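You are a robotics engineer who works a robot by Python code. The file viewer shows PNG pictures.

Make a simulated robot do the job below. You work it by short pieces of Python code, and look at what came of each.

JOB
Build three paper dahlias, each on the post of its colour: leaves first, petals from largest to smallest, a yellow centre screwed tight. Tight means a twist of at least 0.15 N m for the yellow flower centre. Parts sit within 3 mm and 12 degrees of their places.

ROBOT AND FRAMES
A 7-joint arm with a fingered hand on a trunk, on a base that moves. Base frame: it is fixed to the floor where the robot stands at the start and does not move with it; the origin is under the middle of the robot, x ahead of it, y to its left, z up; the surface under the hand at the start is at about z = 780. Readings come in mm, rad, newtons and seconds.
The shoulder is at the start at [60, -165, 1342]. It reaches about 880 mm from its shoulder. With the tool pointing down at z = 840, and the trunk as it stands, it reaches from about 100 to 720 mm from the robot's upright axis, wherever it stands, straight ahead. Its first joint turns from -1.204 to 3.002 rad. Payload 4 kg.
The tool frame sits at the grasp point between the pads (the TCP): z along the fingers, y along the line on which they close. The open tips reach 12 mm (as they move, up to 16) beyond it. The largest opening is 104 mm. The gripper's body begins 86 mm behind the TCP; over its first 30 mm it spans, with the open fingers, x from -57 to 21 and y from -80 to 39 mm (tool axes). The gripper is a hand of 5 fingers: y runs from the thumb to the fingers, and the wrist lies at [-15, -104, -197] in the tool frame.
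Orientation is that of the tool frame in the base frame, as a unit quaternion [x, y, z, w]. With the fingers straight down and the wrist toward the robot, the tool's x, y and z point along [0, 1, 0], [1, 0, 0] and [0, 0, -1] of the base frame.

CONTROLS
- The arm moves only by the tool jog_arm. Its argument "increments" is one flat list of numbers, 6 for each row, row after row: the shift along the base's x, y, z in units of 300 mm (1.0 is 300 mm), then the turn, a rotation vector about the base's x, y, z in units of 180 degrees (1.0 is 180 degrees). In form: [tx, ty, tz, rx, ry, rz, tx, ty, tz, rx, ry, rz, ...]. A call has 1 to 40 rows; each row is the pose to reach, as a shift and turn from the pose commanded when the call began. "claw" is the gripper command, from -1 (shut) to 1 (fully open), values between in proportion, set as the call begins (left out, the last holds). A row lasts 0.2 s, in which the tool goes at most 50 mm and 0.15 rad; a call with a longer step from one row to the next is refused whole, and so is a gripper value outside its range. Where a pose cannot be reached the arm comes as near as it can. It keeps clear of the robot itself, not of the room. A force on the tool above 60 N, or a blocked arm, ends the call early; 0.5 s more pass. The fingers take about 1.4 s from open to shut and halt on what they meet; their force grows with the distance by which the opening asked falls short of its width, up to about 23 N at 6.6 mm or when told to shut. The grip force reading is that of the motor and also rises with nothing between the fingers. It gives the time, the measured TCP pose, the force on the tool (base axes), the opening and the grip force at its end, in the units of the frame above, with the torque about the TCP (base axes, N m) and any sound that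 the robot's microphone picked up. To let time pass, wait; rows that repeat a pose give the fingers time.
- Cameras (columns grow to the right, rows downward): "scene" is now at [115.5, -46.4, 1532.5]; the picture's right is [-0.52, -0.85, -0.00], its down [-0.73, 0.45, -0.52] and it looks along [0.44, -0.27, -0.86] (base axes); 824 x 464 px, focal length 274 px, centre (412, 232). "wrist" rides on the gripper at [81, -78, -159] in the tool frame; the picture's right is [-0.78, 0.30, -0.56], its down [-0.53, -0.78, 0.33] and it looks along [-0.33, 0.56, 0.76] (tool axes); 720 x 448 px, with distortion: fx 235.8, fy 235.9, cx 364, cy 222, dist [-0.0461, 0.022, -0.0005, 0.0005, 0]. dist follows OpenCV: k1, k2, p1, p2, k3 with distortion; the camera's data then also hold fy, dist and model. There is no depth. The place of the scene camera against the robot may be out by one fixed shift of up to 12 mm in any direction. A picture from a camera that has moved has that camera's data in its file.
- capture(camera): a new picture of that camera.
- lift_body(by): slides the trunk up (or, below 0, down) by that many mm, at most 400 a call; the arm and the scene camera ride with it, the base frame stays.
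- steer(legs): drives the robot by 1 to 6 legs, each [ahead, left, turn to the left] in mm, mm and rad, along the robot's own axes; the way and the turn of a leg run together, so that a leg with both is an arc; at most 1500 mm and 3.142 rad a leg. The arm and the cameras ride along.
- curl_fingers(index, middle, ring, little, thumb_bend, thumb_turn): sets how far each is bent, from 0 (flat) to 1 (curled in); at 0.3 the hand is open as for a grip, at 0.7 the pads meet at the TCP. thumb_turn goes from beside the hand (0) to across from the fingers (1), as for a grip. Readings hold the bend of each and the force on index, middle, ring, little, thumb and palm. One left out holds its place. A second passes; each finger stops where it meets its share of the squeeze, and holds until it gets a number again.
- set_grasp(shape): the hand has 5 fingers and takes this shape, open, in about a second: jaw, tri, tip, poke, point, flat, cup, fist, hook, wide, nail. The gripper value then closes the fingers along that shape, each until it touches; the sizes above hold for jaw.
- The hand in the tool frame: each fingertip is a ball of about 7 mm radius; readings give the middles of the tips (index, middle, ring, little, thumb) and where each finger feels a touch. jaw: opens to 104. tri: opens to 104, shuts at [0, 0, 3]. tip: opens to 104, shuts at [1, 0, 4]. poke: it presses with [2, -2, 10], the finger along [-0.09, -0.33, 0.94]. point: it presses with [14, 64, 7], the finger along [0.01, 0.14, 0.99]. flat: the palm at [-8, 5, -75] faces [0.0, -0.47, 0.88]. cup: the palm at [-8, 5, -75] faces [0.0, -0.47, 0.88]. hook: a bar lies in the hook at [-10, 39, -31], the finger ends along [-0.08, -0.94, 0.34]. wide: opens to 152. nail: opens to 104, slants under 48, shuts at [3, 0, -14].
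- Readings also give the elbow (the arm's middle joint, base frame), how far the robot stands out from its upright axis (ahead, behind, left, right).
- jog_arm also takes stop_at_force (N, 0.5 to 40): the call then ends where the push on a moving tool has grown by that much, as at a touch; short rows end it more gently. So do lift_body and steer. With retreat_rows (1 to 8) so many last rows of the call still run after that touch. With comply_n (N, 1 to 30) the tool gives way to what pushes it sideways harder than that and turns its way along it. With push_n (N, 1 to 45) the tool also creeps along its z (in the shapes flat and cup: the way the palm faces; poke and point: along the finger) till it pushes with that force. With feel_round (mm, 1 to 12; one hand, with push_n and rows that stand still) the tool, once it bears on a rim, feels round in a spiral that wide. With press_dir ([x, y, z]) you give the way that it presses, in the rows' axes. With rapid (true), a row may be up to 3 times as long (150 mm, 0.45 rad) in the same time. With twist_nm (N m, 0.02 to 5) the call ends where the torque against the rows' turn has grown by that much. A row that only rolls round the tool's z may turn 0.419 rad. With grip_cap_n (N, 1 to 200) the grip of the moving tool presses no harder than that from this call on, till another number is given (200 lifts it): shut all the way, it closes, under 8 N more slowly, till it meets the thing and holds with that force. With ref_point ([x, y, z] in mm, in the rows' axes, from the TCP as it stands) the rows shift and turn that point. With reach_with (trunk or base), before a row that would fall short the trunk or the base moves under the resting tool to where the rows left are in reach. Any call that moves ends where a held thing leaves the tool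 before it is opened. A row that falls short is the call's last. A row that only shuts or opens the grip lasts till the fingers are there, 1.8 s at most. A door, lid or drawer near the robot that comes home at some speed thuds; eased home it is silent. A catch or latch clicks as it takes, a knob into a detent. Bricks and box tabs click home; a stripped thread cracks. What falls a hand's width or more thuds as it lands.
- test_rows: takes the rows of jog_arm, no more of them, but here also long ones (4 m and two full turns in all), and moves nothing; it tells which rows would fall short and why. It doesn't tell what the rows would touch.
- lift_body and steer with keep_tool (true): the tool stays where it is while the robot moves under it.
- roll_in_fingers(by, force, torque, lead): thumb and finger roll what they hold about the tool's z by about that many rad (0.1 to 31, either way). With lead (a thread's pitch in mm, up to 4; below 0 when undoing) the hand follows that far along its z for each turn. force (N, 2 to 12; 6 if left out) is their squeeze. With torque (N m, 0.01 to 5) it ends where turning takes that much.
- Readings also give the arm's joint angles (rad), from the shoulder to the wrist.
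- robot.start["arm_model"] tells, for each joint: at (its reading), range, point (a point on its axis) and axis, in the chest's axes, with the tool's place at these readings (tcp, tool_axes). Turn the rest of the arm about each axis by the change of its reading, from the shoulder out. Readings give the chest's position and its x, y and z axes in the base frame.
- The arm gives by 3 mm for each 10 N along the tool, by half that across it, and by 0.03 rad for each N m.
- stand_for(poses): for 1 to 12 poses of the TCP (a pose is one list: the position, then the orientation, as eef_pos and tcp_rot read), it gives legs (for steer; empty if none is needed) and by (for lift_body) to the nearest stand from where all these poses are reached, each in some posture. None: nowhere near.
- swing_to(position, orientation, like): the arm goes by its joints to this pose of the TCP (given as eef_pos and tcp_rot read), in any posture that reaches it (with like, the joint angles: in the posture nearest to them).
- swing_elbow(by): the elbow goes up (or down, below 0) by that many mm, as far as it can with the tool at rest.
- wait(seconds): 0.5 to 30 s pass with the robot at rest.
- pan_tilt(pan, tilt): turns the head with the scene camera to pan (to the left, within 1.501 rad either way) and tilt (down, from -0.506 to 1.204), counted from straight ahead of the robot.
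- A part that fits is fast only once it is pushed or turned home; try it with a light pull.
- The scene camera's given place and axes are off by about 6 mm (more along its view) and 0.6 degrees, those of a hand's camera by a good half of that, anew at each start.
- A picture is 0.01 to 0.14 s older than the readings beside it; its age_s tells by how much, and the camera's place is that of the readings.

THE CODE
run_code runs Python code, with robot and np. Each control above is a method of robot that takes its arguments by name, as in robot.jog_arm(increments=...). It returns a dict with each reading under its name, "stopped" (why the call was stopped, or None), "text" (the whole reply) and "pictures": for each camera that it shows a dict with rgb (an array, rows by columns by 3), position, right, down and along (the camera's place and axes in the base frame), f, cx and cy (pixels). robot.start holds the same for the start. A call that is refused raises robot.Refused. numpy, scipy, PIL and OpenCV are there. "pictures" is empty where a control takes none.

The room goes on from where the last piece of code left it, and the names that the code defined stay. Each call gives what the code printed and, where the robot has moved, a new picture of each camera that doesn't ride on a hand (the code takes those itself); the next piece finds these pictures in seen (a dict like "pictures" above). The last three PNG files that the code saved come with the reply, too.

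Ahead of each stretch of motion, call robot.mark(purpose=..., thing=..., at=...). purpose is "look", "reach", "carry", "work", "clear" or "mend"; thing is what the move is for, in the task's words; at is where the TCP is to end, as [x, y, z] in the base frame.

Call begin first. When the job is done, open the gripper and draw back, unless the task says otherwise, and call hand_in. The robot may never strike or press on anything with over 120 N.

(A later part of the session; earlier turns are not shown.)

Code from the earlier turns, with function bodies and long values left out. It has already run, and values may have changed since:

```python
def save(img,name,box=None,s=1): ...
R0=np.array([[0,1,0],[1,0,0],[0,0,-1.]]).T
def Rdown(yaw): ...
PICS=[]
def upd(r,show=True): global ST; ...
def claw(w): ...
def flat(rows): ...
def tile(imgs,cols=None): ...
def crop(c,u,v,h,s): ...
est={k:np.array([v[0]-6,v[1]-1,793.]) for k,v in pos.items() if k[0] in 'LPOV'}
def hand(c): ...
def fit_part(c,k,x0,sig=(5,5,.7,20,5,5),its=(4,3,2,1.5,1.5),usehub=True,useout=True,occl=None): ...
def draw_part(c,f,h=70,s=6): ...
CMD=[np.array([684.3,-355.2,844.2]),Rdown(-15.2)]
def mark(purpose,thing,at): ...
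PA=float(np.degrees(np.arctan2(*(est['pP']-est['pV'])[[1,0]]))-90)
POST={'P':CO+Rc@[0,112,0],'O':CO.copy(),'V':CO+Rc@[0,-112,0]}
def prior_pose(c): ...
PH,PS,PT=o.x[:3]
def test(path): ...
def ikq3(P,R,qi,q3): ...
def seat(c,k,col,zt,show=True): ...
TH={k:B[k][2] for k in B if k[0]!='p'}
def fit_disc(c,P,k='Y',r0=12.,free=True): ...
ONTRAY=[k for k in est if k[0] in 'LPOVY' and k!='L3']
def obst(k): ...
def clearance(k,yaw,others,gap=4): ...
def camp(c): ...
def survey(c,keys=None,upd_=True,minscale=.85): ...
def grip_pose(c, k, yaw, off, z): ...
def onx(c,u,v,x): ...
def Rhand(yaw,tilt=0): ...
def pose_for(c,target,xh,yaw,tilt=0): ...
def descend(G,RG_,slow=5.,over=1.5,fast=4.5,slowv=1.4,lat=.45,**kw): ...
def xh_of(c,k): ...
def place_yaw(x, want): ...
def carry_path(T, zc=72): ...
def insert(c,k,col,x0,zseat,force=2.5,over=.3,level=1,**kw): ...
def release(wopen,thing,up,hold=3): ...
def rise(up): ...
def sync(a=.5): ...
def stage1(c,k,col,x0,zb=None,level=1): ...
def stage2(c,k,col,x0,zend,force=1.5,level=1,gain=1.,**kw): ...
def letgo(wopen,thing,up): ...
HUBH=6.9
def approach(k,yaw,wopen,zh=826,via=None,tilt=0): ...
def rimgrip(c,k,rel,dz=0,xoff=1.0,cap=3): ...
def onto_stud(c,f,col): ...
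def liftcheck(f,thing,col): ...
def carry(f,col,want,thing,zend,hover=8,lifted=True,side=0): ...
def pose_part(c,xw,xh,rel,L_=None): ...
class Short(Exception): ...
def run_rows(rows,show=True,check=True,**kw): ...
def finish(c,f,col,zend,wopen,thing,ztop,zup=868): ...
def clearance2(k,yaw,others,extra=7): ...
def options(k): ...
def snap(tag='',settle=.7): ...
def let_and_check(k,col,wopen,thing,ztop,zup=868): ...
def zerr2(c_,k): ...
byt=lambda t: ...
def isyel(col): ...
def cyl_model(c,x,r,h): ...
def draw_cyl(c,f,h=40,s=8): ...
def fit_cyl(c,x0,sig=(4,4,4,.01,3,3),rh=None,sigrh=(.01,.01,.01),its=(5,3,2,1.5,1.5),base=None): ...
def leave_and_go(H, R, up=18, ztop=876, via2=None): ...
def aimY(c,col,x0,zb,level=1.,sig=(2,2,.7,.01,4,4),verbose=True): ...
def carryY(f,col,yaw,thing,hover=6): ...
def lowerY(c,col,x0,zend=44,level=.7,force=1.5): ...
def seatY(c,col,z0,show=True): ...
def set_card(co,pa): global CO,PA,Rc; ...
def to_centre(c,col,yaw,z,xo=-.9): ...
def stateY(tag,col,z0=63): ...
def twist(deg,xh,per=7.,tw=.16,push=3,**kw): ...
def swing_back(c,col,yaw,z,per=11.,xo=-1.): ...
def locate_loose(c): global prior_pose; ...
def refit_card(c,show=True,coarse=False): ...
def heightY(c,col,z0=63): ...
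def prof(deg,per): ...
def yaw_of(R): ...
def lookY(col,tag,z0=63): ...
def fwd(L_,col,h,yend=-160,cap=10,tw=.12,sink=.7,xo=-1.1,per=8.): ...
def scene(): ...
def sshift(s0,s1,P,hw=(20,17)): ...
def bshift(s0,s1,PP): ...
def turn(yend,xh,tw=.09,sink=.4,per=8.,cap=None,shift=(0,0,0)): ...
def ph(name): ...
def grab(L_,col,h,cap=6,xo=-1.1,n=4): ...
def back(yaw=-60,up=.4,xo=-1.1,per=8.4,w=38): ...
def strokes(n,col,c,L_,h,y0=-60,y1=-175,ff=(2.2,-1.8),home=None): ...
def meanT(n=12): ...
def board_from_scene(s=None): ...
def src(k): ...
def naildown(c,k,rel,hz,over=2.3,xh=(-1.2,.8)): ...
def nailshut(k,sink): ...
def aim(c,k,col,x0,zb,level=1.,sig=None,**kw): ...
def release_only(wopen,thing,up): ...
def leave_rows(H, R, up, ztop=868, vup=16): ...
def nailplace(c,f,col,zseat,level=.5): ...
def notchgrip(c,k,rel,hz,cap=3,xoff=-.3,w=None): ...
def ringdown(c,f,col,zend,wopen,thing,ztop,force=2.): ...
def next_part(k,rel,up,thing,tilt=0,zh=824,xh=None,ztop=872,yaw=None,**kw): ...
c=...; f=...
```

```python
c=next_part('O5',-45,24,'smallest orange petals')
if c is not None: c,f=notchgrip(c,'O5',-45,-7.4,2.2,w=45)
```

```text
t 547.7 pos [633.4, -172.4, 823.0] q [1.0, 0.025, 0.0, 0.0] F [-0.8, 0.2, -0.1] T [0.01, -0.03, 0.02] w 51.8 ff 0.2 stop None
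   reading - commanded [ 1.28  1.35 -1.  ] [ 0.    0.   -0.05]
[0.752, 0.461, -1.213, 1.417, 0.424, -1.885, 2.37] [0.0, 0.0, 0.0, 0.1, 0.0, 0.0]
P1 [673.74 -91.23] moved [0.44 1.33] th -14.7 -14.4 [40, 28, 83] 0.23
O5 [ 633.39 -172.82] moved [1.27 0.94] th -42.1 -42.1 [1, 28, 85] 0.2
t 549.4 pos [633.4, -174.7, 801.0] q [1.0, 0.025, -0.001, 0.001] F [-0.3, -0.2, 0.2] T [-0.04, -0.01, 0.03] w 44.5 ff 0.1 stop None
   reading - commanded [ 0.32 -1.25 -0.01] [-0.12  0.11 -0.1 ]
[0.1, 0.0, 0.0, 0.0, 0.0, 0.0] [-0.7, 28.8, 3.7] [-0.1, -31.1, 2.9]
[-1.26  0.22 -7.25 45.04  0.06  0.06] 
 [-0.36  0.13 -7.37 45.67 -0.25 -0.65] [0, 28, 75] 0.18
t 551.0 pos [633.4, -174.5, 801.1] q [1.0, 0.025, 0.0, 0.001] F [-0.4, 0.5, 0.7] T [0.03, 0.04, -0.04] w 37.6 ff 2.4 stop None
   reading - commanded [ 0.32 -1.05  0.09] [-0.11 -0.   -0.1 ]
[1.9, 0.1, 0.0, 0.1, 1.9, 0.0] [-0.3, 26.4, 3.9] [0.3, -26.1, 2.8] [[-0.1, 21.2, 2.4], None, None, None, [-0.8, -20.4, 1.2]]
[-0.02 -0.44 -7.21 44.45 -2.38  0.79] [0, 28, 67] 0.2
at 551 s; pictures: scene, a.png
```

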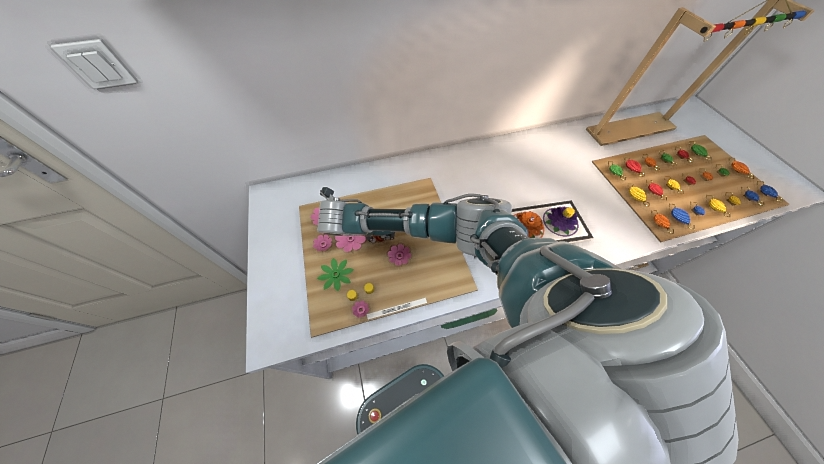

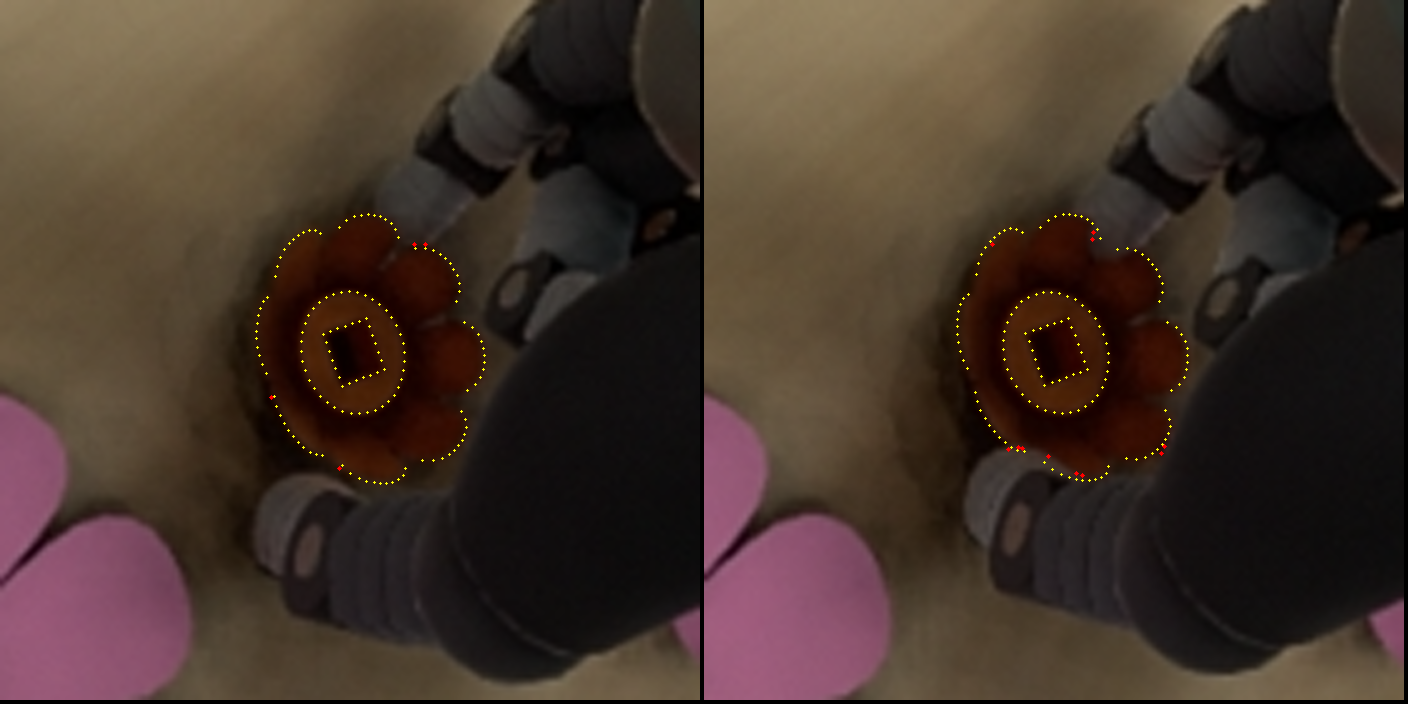

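```python
c,f=carry(f,'O',-66,'smallest orange petals to the orange post',39,lifted=False)
if c is not None: c,f=onto_stud(c,f,'O')
```

```text
t 554.9 pos [432.8, -576.2, 870.3] q [0.976, 0.214, 0.023, -0.001] F [-0.2, 0.2, 0.3] T [0.02, -0.01, 0.0] w 37.1 ff 2.0 stop None
   reading - commanded [-1.   -0.43  1.07] [ 0.4  -0.06  0.12]
[0.311, 1.676, -1.26, 1.798, 0.363, -0.744, 2.225] [1.8, 0.1, 0.1, 0.0, 1.9, 0.0]
board moved [23.9  13.99] -6.02 n [82, 67, 24, 83] 0.133 z err -1.5
in hand [ 0.08 -0.44 -7.17 44.61 -1.53  1.62] [40, 28, 61] 0.24 card [82, 67, 24, 83] 0.133 [-0.8  -0.94 -0.54  0.2  -0.06 -0.18] 
 underside-post [-2.27 -1.55 60.98] turn 0.2 tilt [-0.53 -1.6 ]
t 556.5 pos [436.7, -574.6, 849.6] q [0.977, 0.211, 0.014, 0.013] F [0.1, -0.5, 0.2] T [0.01, 0.01, 0.02] w 37.1 ff 2.3 stop None
   reading - commanded [ 0.99 -0.58 -1.78] [-0.03  0.03 -0.13]
board moved [23.93 13.84] -5.82 n [80, 64, 24, 78] 0.116 z err -1.2
in hand [ 0.01 -0.25 -6.67 44.59 -1.53  3.11] [26, 25, 46] 0.26 card [79, 64, 24, 78] 0.112 [-0.85 -0.96 -0.36  0.19 -0.05 -0.18] 
 underside-post [ 0.68  0.25 42.12] turn -0.3 tilt [ 0.72 -1.28]
at 557 s; pictures: scene, a.png, b.png
```

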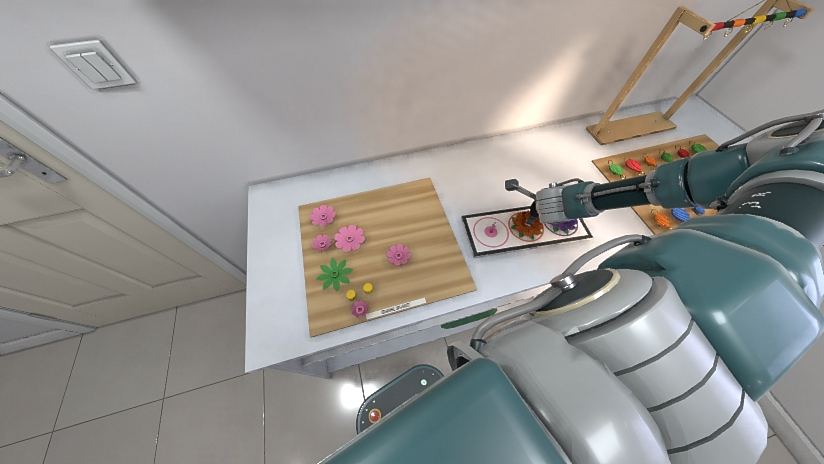

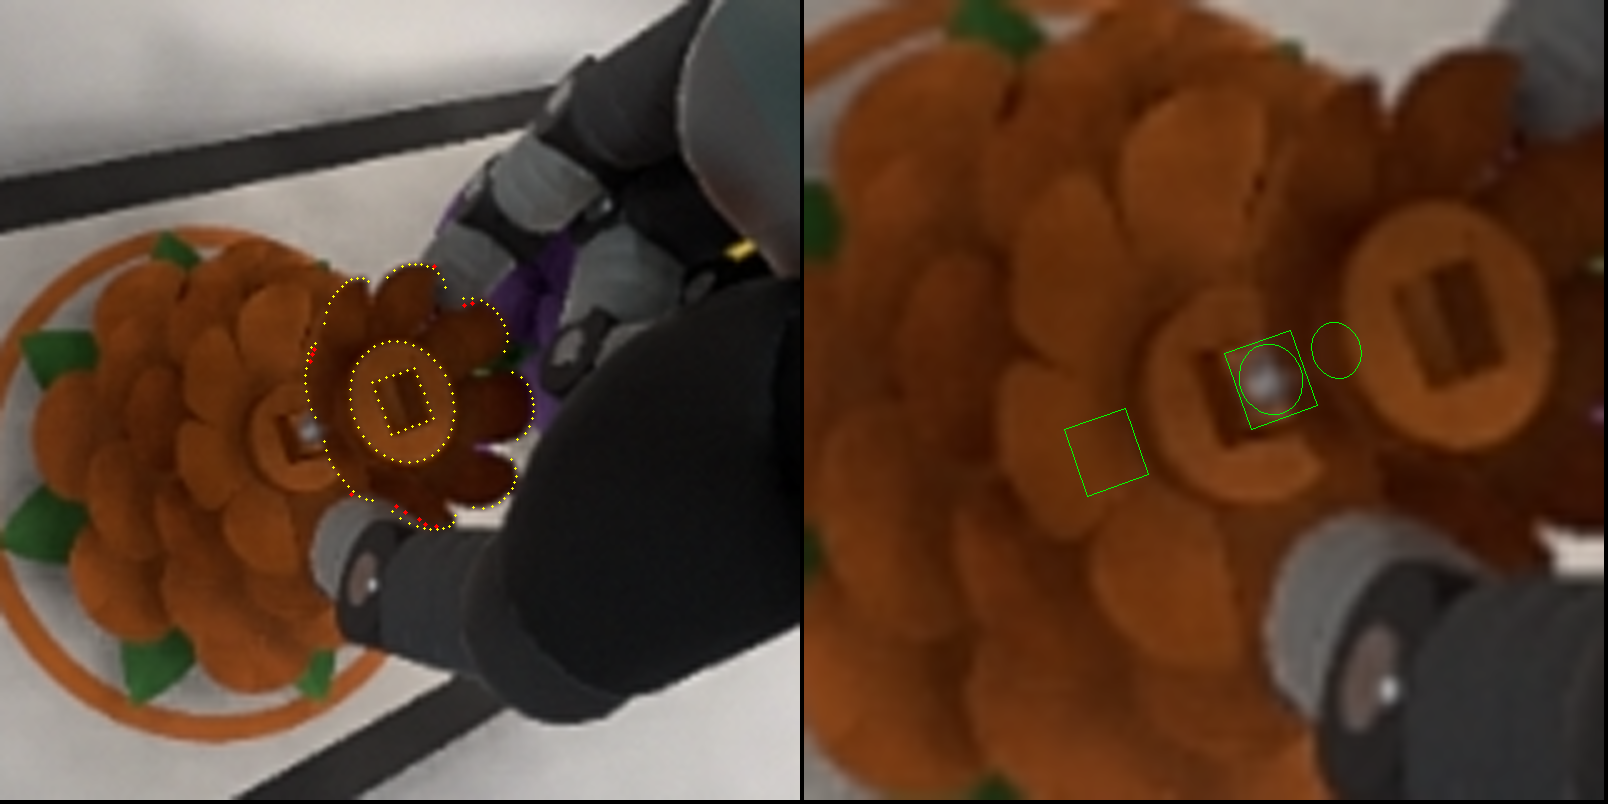

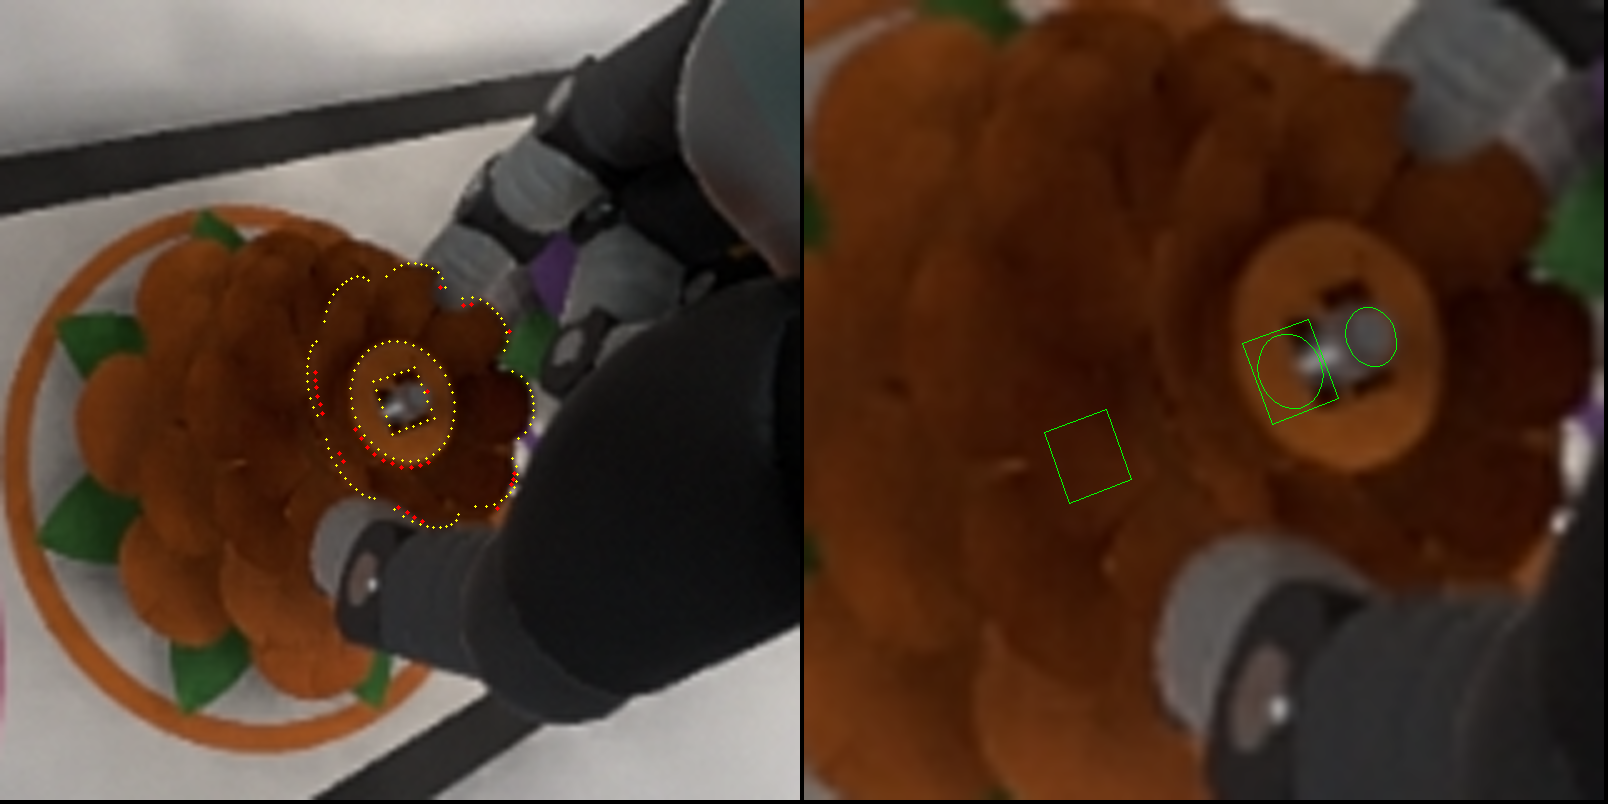

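```python
cp=[p for p in PICS if p.get('tag')=='O5 over post'][-1]; seat(cp,'O4','O',35)
r=stage2(c,'O5','O',f['x'],38.4,force=1.5,level=.3,gain=.5)
c=snap('O5 inserted'); T,RT,f2,L_,d=aim(c,'O5','O',f['x'],38.4,level=0,its=(5,4,3,2,1.5))
save(tile([draw_part(hand(c),f2,45,9),crop(c,358,264,45,9)]),'a.png')
```

```text
seat O4 [ 0.28  0.09 32.39 -2.37  2.62 -2.48] [17, 13, 45] 0.25
t 558.2 pos [435.1, -576.4, 847.6] q [0.977, 0.214, 0.013, 0.019] F [0.6, -0.1, -0.7] T [0.0, 0.0, 0.0] w 37.1 ff 1.9 stop stopped in row 4: the force on the tool changed by as much as was asked; the commanded pose now lies on the row's line, as far along as the tool got
   reading - commanded [-0.22 -2.22 -0.01] [-0.3   0.19 -0.22]
underside now about 38.6 aimed 38.4 [0.3, 1.604, -1.265, 1.756, 0.3, -0.801, 2.251] [2.1, 0.1, 0.1, 0.0, 2.1, 0.0]
board moved [24.04 14.11] -5.95 n [79, 66, 24, 76] 0.119 z err -1.2
in hand [-0.11 -0.11 -6.47 44.67 -1.38  1.33] [29, 25, 58] 0.26 card [79, 66, 24, 76] 0.118 [-0.86 -0.97 -0.32  0.1  -0.04 -0.18] 
 underside-post [-0.23 -1.17 39.47] turn 0.2 tilt [-0.24  0.92]
at 558 s; pictures: scene, a.png
```

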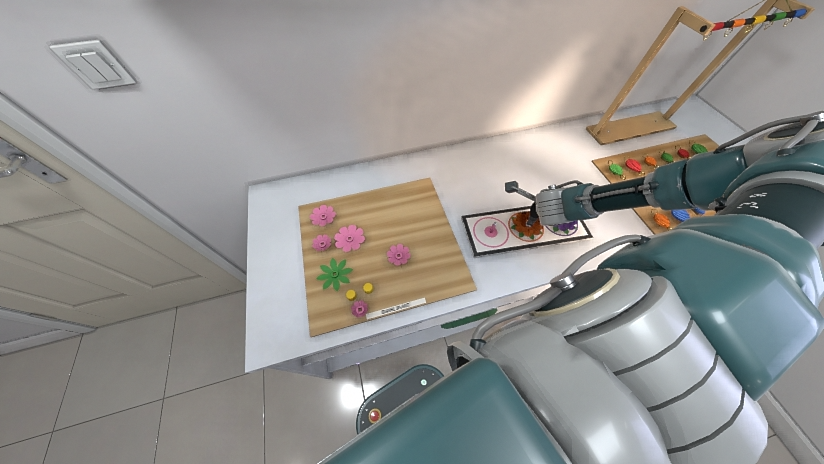

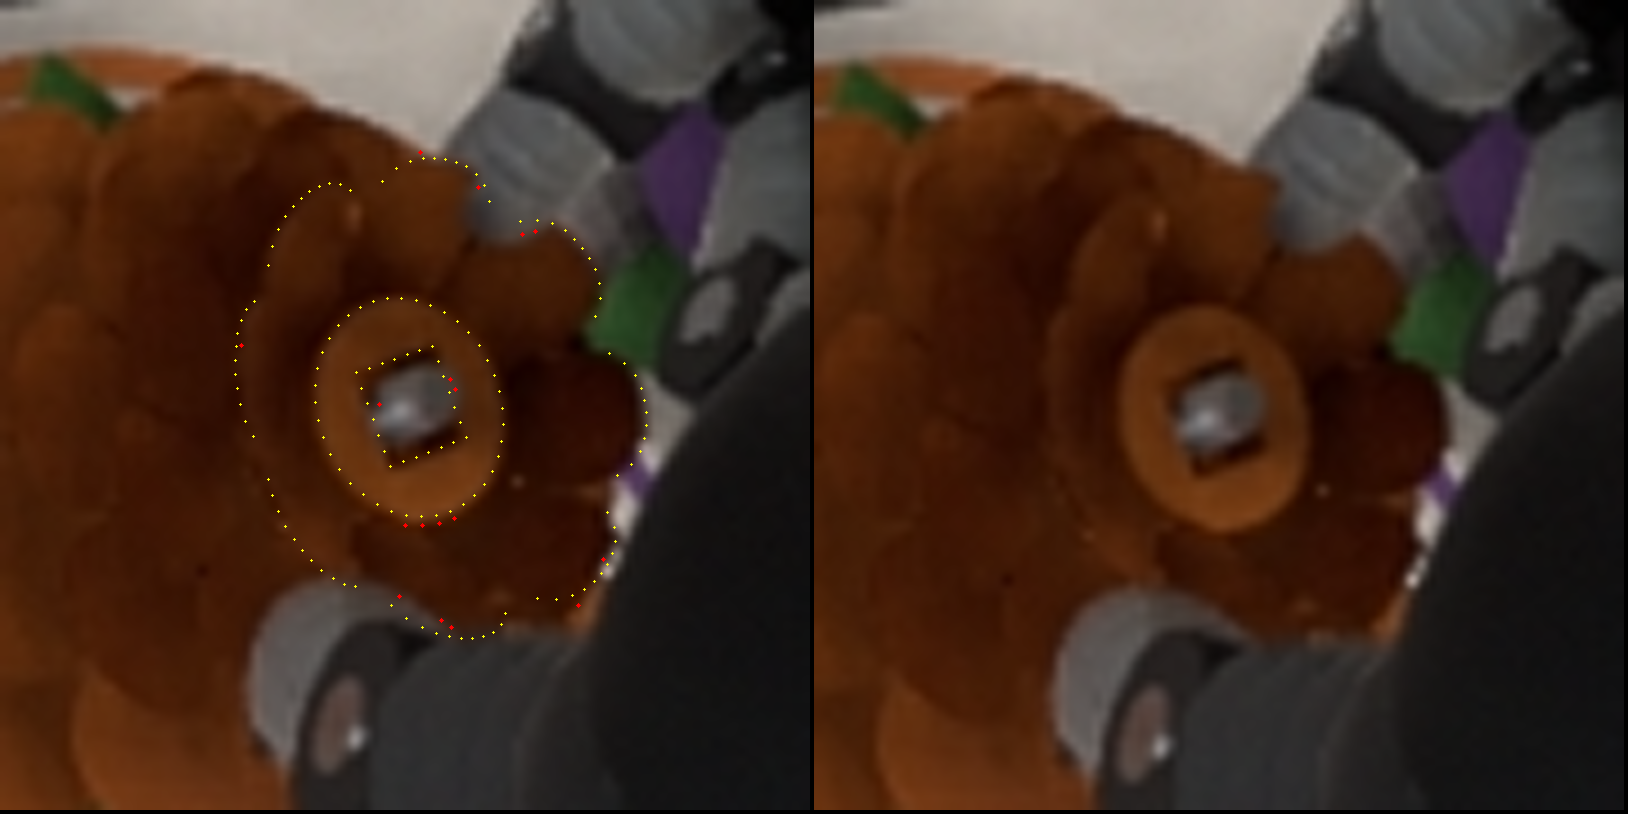

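```python
T,RT,f3,L_,d=aim(c,'O5','O',f2['x'],38.2,level=0,its=(3,2,1.5),useout=False)
a1=draw_part(hand(c),f3,45,9)
dd=T-CMD[0]; print(dd)
r=run_rows([np.r_[.7*dd[:2]/300,0,0,0,0],np.r_[.7*dd[:2]/300,-.6/300,0,0,0],np.r_[.7*dd[:2]/300,-1.3/300,0,0,0]],stop_at_force=2.5); print(r['finger forces'],r.get('touch'))
c=snap('O5 nudged'); T,RT,f2,L_,d=aim(c,'O5','O',f3['x'],38.4,level=0,its=(3,2,1.5),useout=False)
save(tile([a1,draw_part(hand(c),f2,45,9)]),'a.png')
```

```text
in hand [-0.42 -0.05 -6.06 45.51 -2.89 -1.56] [33, 26, 0] 0.26 card [79, 66, 24, 76] 0.118 [-0.86 -0.97 -0.32  0.1  -0.04 -0.18] 
 underside-post [-0.33 -1.24 39.89] turn 1.0 tilt [-0.08  4.17]
[ 0.34  1.24 -1.69]
t 559.7 pos [435.6, -572.1, 846.9] q [0.977, 0.214, 0.013, 0.019] F [0.3, -0.2, 0.5] T [0.02, 0.0, 0.0] w 37.1 ff 2.5 stop stopped in row 3: the force on the tool changed by as much as was asked; the commanded pose now lies on the row's line, as far along as the tool got
   reading - commanded [0.04 1.21 0.01] [-0.3   0.19 -0.22]
[2.3, 0.0, 0.0, 0.0, 2.5, 0.0] [[-0.3, 20.8, 3.2], None, None, None, [0.2, -20.9, 2.1]]
board moved [24.04 15.29] -5.96 n [78, 65, 24, 77] 0.118 z err -0.4
in hand [-0.48  0.08 -5.67 45.98 -2.44 -1.26] [33, 23, 0] 0.2 card [78, 65, 24, 77] 0.118 [-0.86 -0.98  0.48  0.08 -0.04 -0.18] 
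 underside-post [ 0.14  0.33 40.36] turn 1.5 tilt [-0.36  3.74]
at 560 s; pictures: scene, a.png
```

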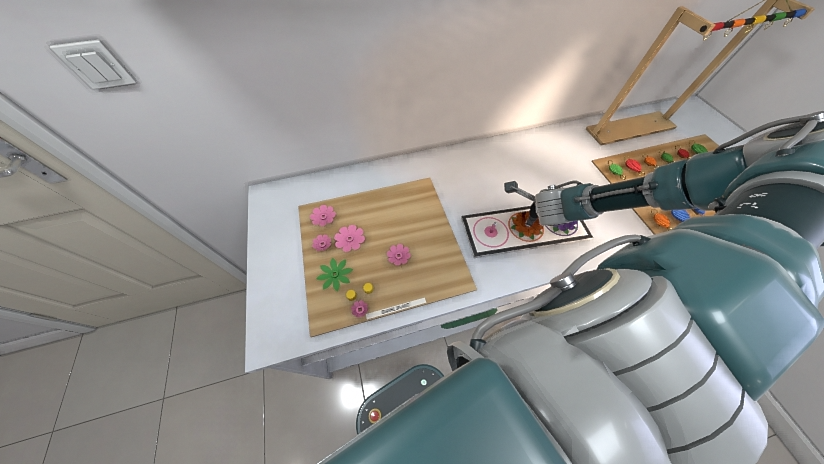

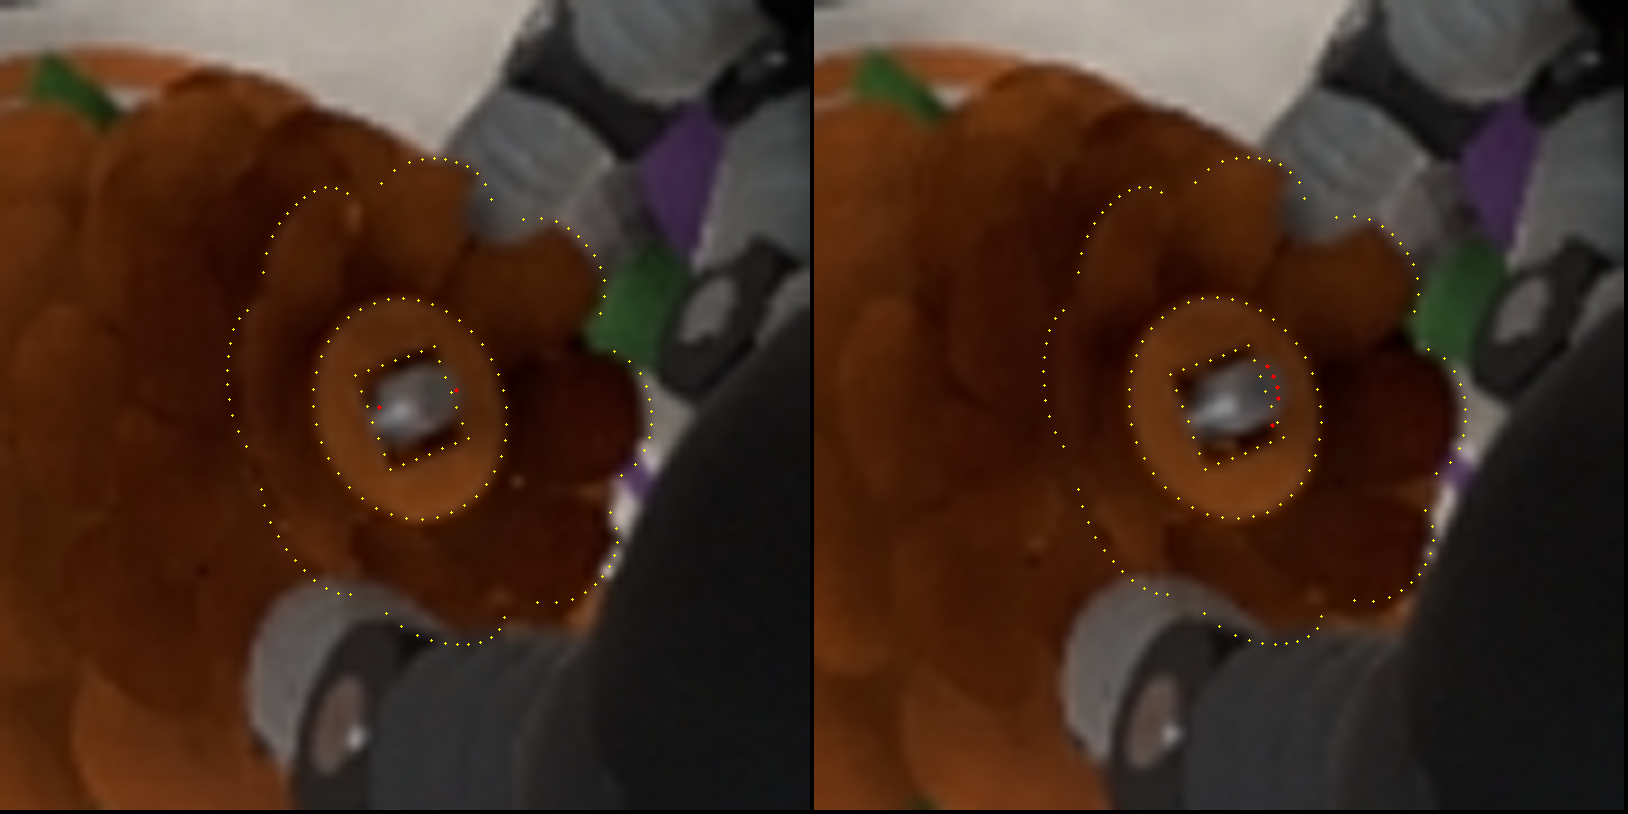

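```python
mark('clear','smallest orange petals',CMD[0]+[0,0,20])
r=run_rows([[0,0,0,0,0,0]]*3,claw=claw(46),grip_cap_n=200); print(r['finger forces'],r['width'])
c=snap('O5 let go')
def seat2(c,k,col,zt):
    refit_card(c,show=False); L_=locate_loose(c); out=[]
    for z0 in(zt,zt+4.5):
        f=fit_part(L_['cam'],k,[*(POST[col]+[0,0,z0]),PA,0,0],sig=(.1,.1,4,4,2,2),its=(3,2,1.5,1.5)); out.append(f); print('seat',k,z0,f['x']-[*POST[col],PA,0,0],f['n'],f['rms'])
    return max(out,key=lambda f:sum(f['n'])),L_
f1,L_=seat2(c,'O5','O',42); cv=[p for p in PICS if p.get('tag')=='V5 let go'][-1]
save(tile([crop(cv,350,268,45,9),draw_part(L_['cam'],f1,45,9)]),'a.png')
```

```text
t 561.2 pos [435.3, -572.3, 846.5] q [0.977, 0.214, 0.013, 0.019] F [0.1, -0.4, -0.1] T [0.03, -0.02, 0.02] w 44.8 ff 0.1 stop None
   reading - commanded [-0.26  1.01 -0.39] [-0.3   0.19 -0.22]
[0.0, 0.1, 0.1, 0.1, 0.2, 0.0] 44.8
seat O5 42 [-0.01  0.44 42.28  0.8  -2.25  0.95] [34, 19, 55] 0.25
seat O5 46.5 [-0.16  0.06 42.71  0.76  1.16 -2.  ] [25, 13, 31] 0.29
at 561 s; pictures: scene, a.png
```

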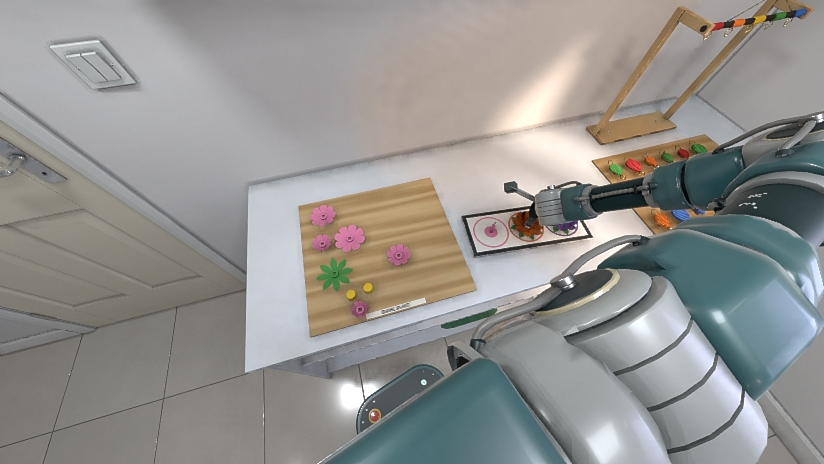

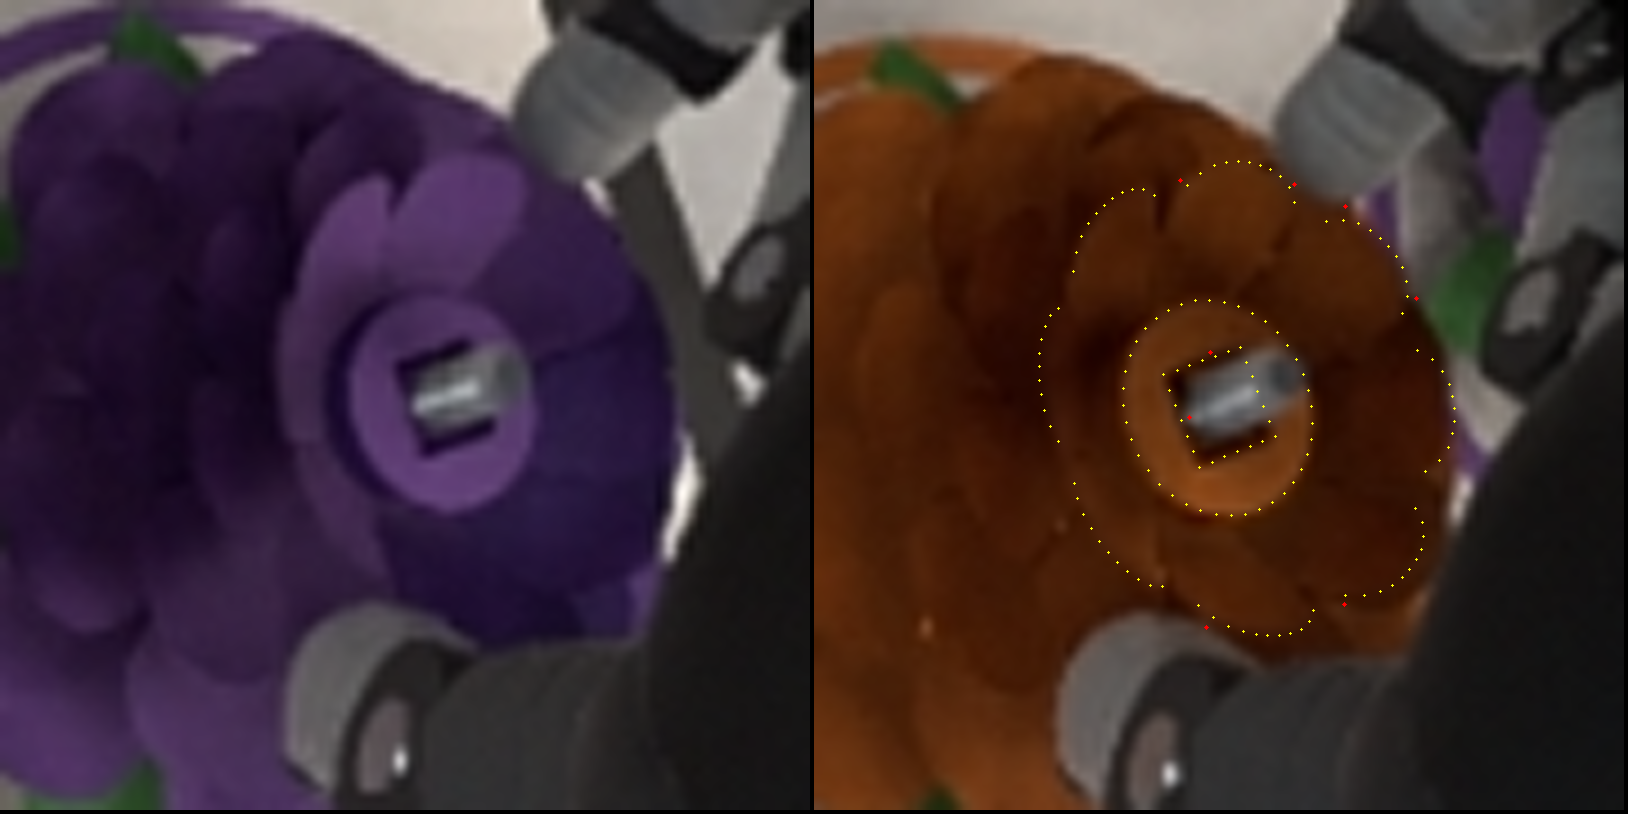

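```python
ONTRAY.remove('O5')
c=next_part('Y2',0,17,'yellow centre for the orange dahlia',zh=831,yaw=-30)
if c is not None:
    r=upd(robot.set_grasp(shape='tri'))
    cm=camp(c); f=fit_cyl(cm,[*est['Y2'],0,0,0],sig=(4,4,.01,.01,.01,.01)); print(f['x'],f['n'],f['rms'])
    f1=fit_cyl(cm,[*est['Y1'],0,0,0],sig=(4,4,.01,.01,.01,.01)); print(f1['x'],f1['n'],f1['rms'])
    save(draw_cyl(cm,f,90,4),'b.png')
    Pv=POST['O']+[0,0,63]
    for y1 in(-190,-205,-220,-235): print(y1,test([([500,-300,885],Rdown(-40)),(Pv+[0,0,20],Rdown(-50)),(Pv,Rdown(-50)),(Pv,Rdown(-140)),(Pv,Rdown(y1))]))
```

```text
t 565.7 pos [505.3, -73.5, 830.6] q [0.867, 0.499, 0.002, 0.003] F [-0.4, -0.2, -0.2] T [-0.01, 0.01, -0.02] w 46.1 ff 0.1 stop None
   reading - commanded [ 0.7 -1.5 -0.4] [-0.18 -0.37 -0.16]
[0.506, 0.597, -1.381, 2.021, -0.021, -1.728, 1.84] [0.0, 0.1, 0.0, 0.0, 0.1, 0.0]
L1 [590.33  -9.88] moved [-0.87  0.85] th -15.1 -15.2 [35, 28, 140] 0.22
P4 [696.22 -15.29] moved [-1.46  1.08] th -3.0 -3.2 [39, 28, 87] 0.2
P5 [464.16 -28.5 ] moved [ 0.23 -0.35] th -17.2 -16.6 [40, 28, 87] 0.18
t 566.6 pos [505.1, -73.3, 830.6] q [0.867, 0.499, 0.002, 0.002] F [0.2, -0.2, 0.2] T [0.01, 0.0, 0.0] w 95.2 ff 0.1 stop None
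[504.06 -71.92 805.1    0.    -0.    -0.  ] [24, 19, 24, 6] 0.26
[509.66 -24.67 805.1    0.    -0.    -0.  ] [27, 20, 17, 1] 0.24
-190 (21, 'every row is in reach')
-205 (22, 'every row is in reach')
-220 (23, 'every row is in reach')
-235 (24, 'every row is in reach')
at 567 s; pictures: scene, b.png
```

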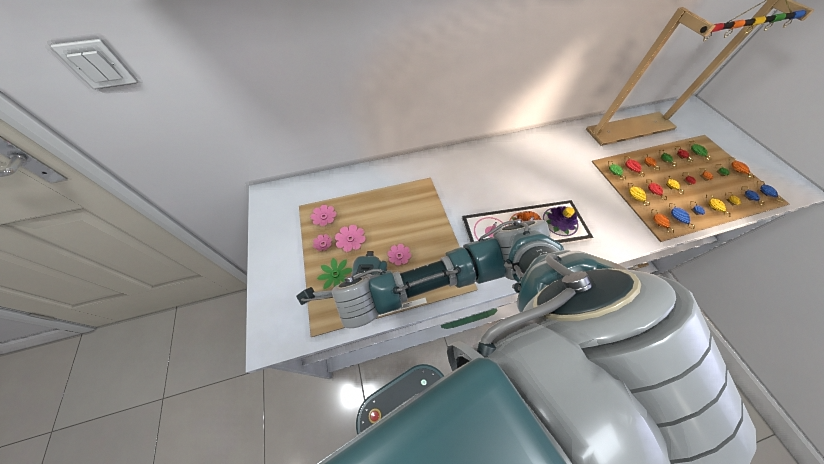

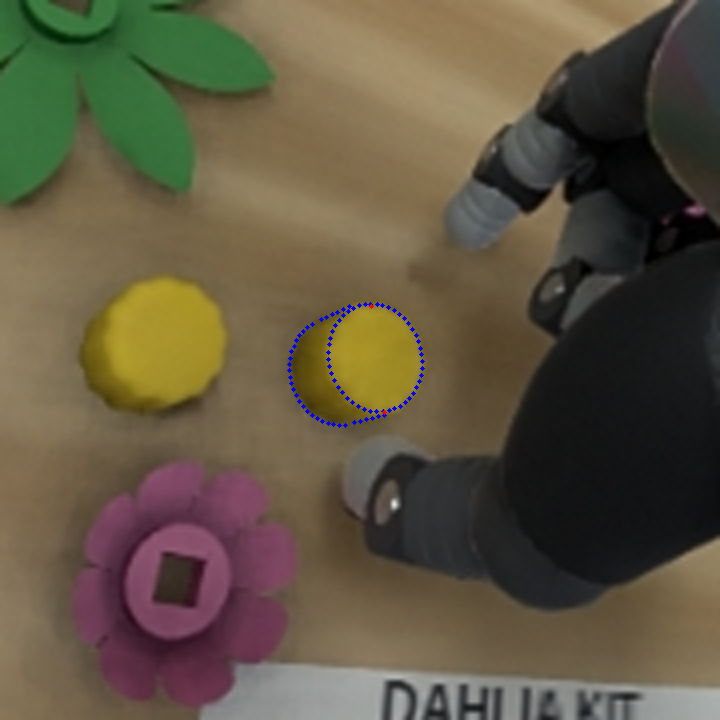

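```python
def pickY(c,k,f,yaw,fast=2.7):
    est[k]=f['x'][:3].copy()
    G,RGp=pose_for(c,est[k],[-1.1,0,1.4],yaw,0)
    r=descend(G,RGp,slow=2.5,over=0,fast=fast,stop_at_force=2,claw=claw(35)); print(r['finger forces'],r['fingertips'][0],r['fingertips'][1],r['fingertips'][4])
    c=snap(k+' low'); Pp,Rp=prior_pose(c); x0=np.r_[(Rp@R0.T).T@(est[k]-Pp),0,0,0]
    f=fit_cyl(hand(c),x0,sig=(3,3,.7,.01,.3,.3)); print(x0,f['x'],f['n'],f['rms']); a1=draw_cyl(hand(c),f,45,8)
    if r['stopped'] or np.linalg.norm(f['x'][:2]-[-1.1,0])>3: print('CHECK'); save(a1,'a.png'); return None,f
    dd=(CMD[1]@R0.T)@np.r_[f['x'][:2]-[-1.1,0],0]*.5
    r=run_rows([np.r_[dd/300,0,0,0]]*5,claw=-1,grip_cap_n=6); print(r['finger forces'],r.get('touch'))
    c=snap(k+' shut'); f=fit_cyl(hand(c),[-1.1,0,f['x'][2],0,0,0],sig=(3,3,1,.01,3,3)); print(f['x'],f['n'],f['rms']); save(tile([a1,draw_cyl(hand(c),f,45,8)]),'a.png')
    return c,f
c,f=pickY(c,'Y2',f,-30)
```

```text
t 571.9 pos [505.7, -71.8, 805.3] q [0.865, 0.502, -0.001, -0.002] F [0.4, 0.1, 0.0] T [-0.01, 0.04, 0.03] w 36.1 ff 0.1 stop None
   reading - commanded [0.86 0.3  1.5 ] [0.1  0.12 0.22]
[0.0, 0.0, 0.1, 0.0, 0.0, 0.0] [8.6, 24.3, 3.5] [-8.7, 23.8, 2.7] [-0.4, -25.5, 3.0]
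[-1.06 -0.58  0.55  0.    0.    0.  ] [-0.53 -0.6   0.37 -0.   -0.15 -0.16] [0, 21, 23, 8] 0.22
t 574.0 pos [505.8, -72.1, 805.5] q [0.865, 0.502, -0.001, -0.002] F [1.1, 0.1, -0.3] T [0.0, 0.0, -0.01] w 20.1 ff 5.8 stop None
   reading - commanded [0.87 0.4  1.7 ] [0.1  0.12 0.22]
[3.0, 1.8, 0.0, 0.1, 4.4, 0.1] [[5.7, 10.0, 3.8], [-5.6, 10.8, 3.8], None, None, [-1.0, -13.5, 2.7]]
[-2.39 -1.14  0.22  0.   -0.62 -1.36] [14, 12, 15, 3] 0.21
at 574 s; pictures: scene, a.png
```

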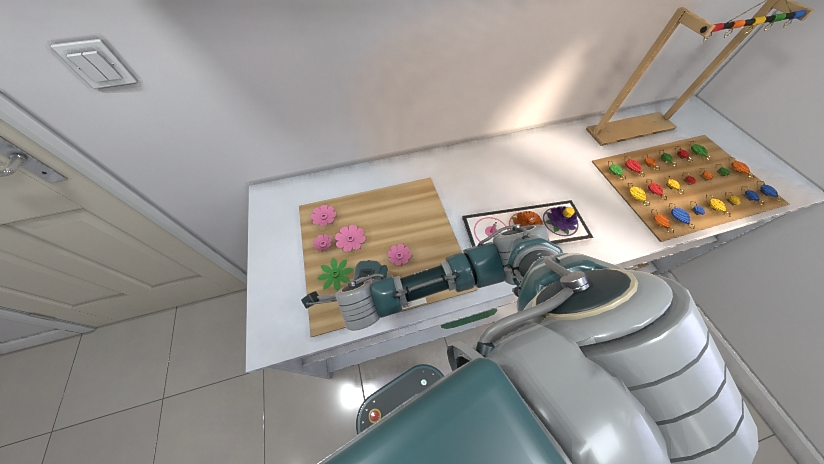

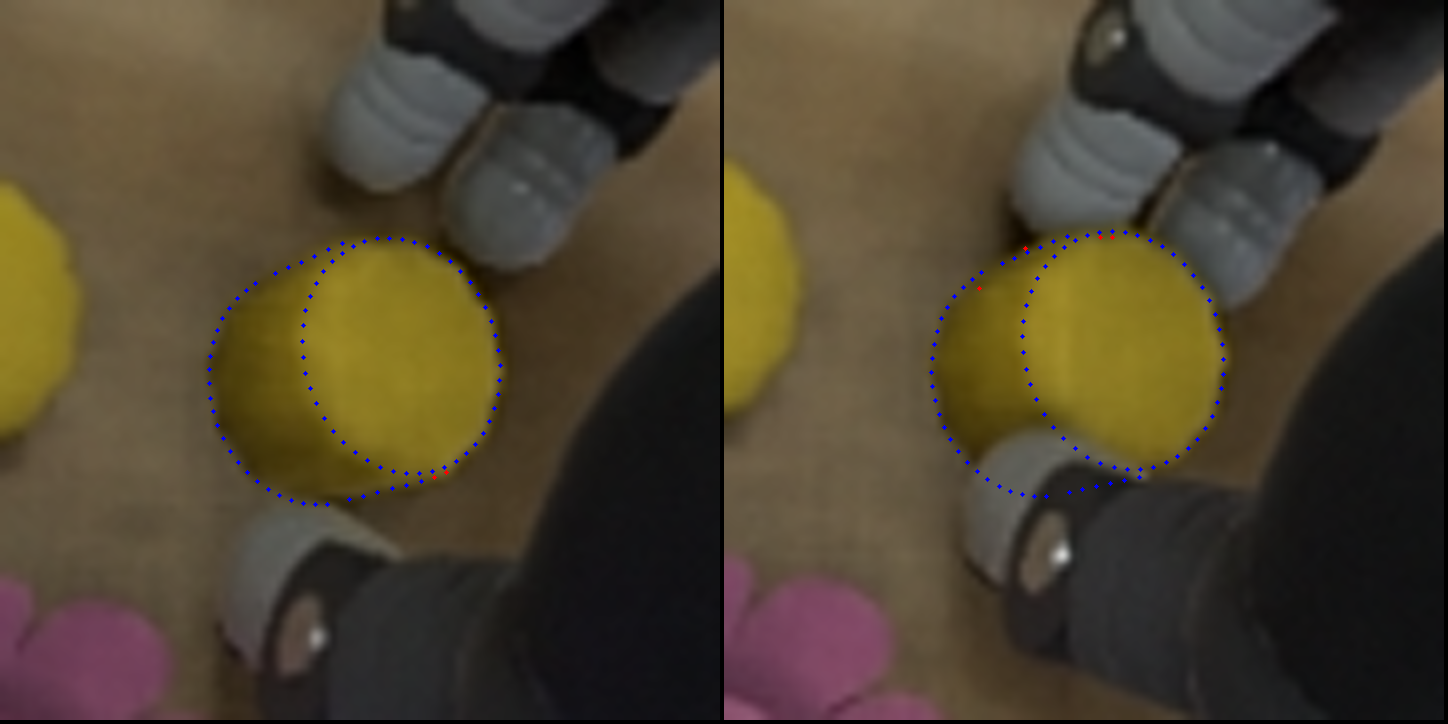

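```python
_aimY=aimY
def aimY(c,col,x0,zb,**kw):
    if not c.get('refit'): refit_card(c); c['refit']=True
    return _aimY(c,col,x0,zb,**kw)
c,f=carryY(f,'O',-52,'yellow centre for the orange dahlia'); ONTRAY.remove('Y2')
```

```text
t 578.5 pos [435.4, -576.5, 870.2] q [0.945, 0.326, -0.002, 0.001] F [0.7, 0.7, 0.8] T [0.03, 0.0, -0.01] w 17.8 ff 6.6 stop None
   reading - commanded [-1.11 -1.09 -0.99] [-0.18  0.18  0.07]
[0.257, 1.7, -1.23, 1.778, 0.288, -0.604, 2.084] [3.2, 2.5, 0.1, 0.0, 5.1, 0.0] [[6.7, 10.6, 4.2], [-6.5, 11.2, 4.6], None, None, [0.1, -12.7, 2.6]]
board moved [23.23 13.32] -5.97 n [85, 67, 24, 96] 0.126 z err -0.4
in hand [-2.73 -1.05 -0.21  0.   -0.31 -2.46] [23, 5, 16, 5] 0.3 card [85, 67, 24, 96] 0.126 [-0.87 -0.98  0.45  0.15 -0.03 -0.18] 
 underside-post [-1.22 -0.26 57.97] top-post [-1.59  0.42 76.25] tilt [-1.16  2.12]
at 578 s; pictures: scene, a.png
```

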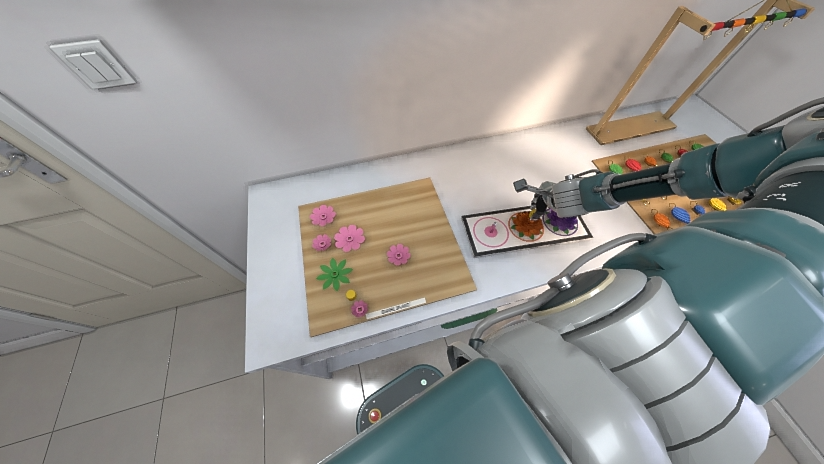

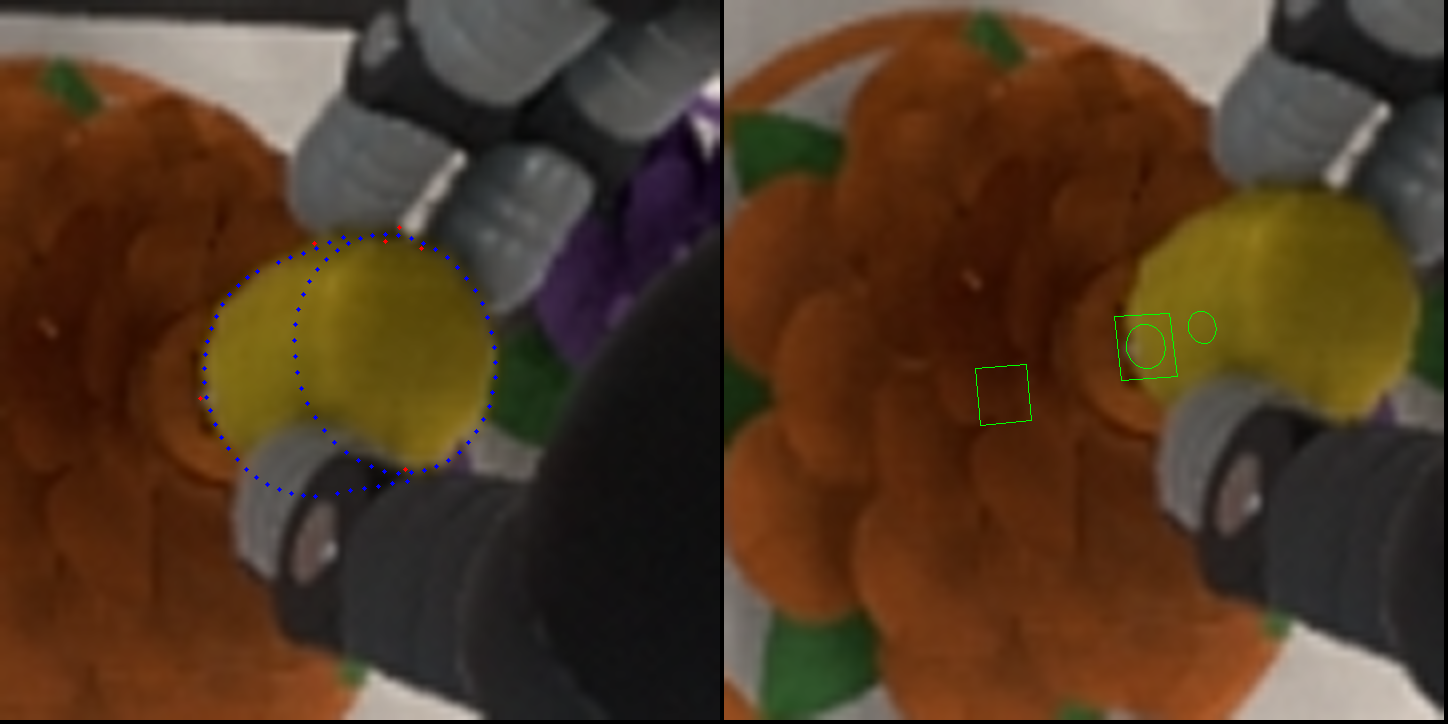

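```python
r=lowerY(c,'O',f['x'],zend=44.6,level=0,force=2.)
c=snap('Y touched'); T,RT,f2,L_,d=aimY(c,'O',f['x'],PT,sig=(2,2,1.,.01,4,4))
c,f_,L_,h,xh=lookY('O','s',64)
save(draw_cyl(L_['cam'],f_,45,8),'a.png')
```

```text
t 580.8 pos [437.0, -574.7, 857.1] q [0.945, 0.326, -0.002, 0.001] F [0.4, 0.1, 0.9] T [-0.01, 0.03, -0.01] w 18.6 ff 5.7 stop None
   reading - commanded [-0.16  0.84 -0.45] [-0.09  0.09  0.03]
underside now about 44.6 [0.255, 1.665, -1.236, 1.747, 0.267, -0.606, 2.094] [3.9, 2.3, 0.1, 0.1, 5.4, 0.0] [[6.1, 10.9, 3.6], [-6.6, 10.3, 3.8], None, None, [-1.0, -14.6, 3.0]]
board moved [23.27 14.21] -5.98 n [85, 67, 24, 104] 0.123 z err 0.3
in hand [-2.21 -2.03 -0.56  0.    1.88 -2.27] [22, 5, 16, 4] 0.24 card [85, 67, 24, 104] 0.124 [-0.88 -0.99  1.09  0.12 -0.03 -0.18] 
 underside-post [ 0.2  -0.59 45.14] top-post [-0.68 -0.38 63.42] tilt [-2.77  0.65]
board moved [23.26 14.21] -5.98 n [85, 66, 24, 104] 0.124 z err 0.3
   top 64.21 [20, 5, 15, 5] axis in hand [-2.1  -1.24  0.26] TCP z 64.0 yaw -52.1
at 581 s; pictures: scene, a.png
```

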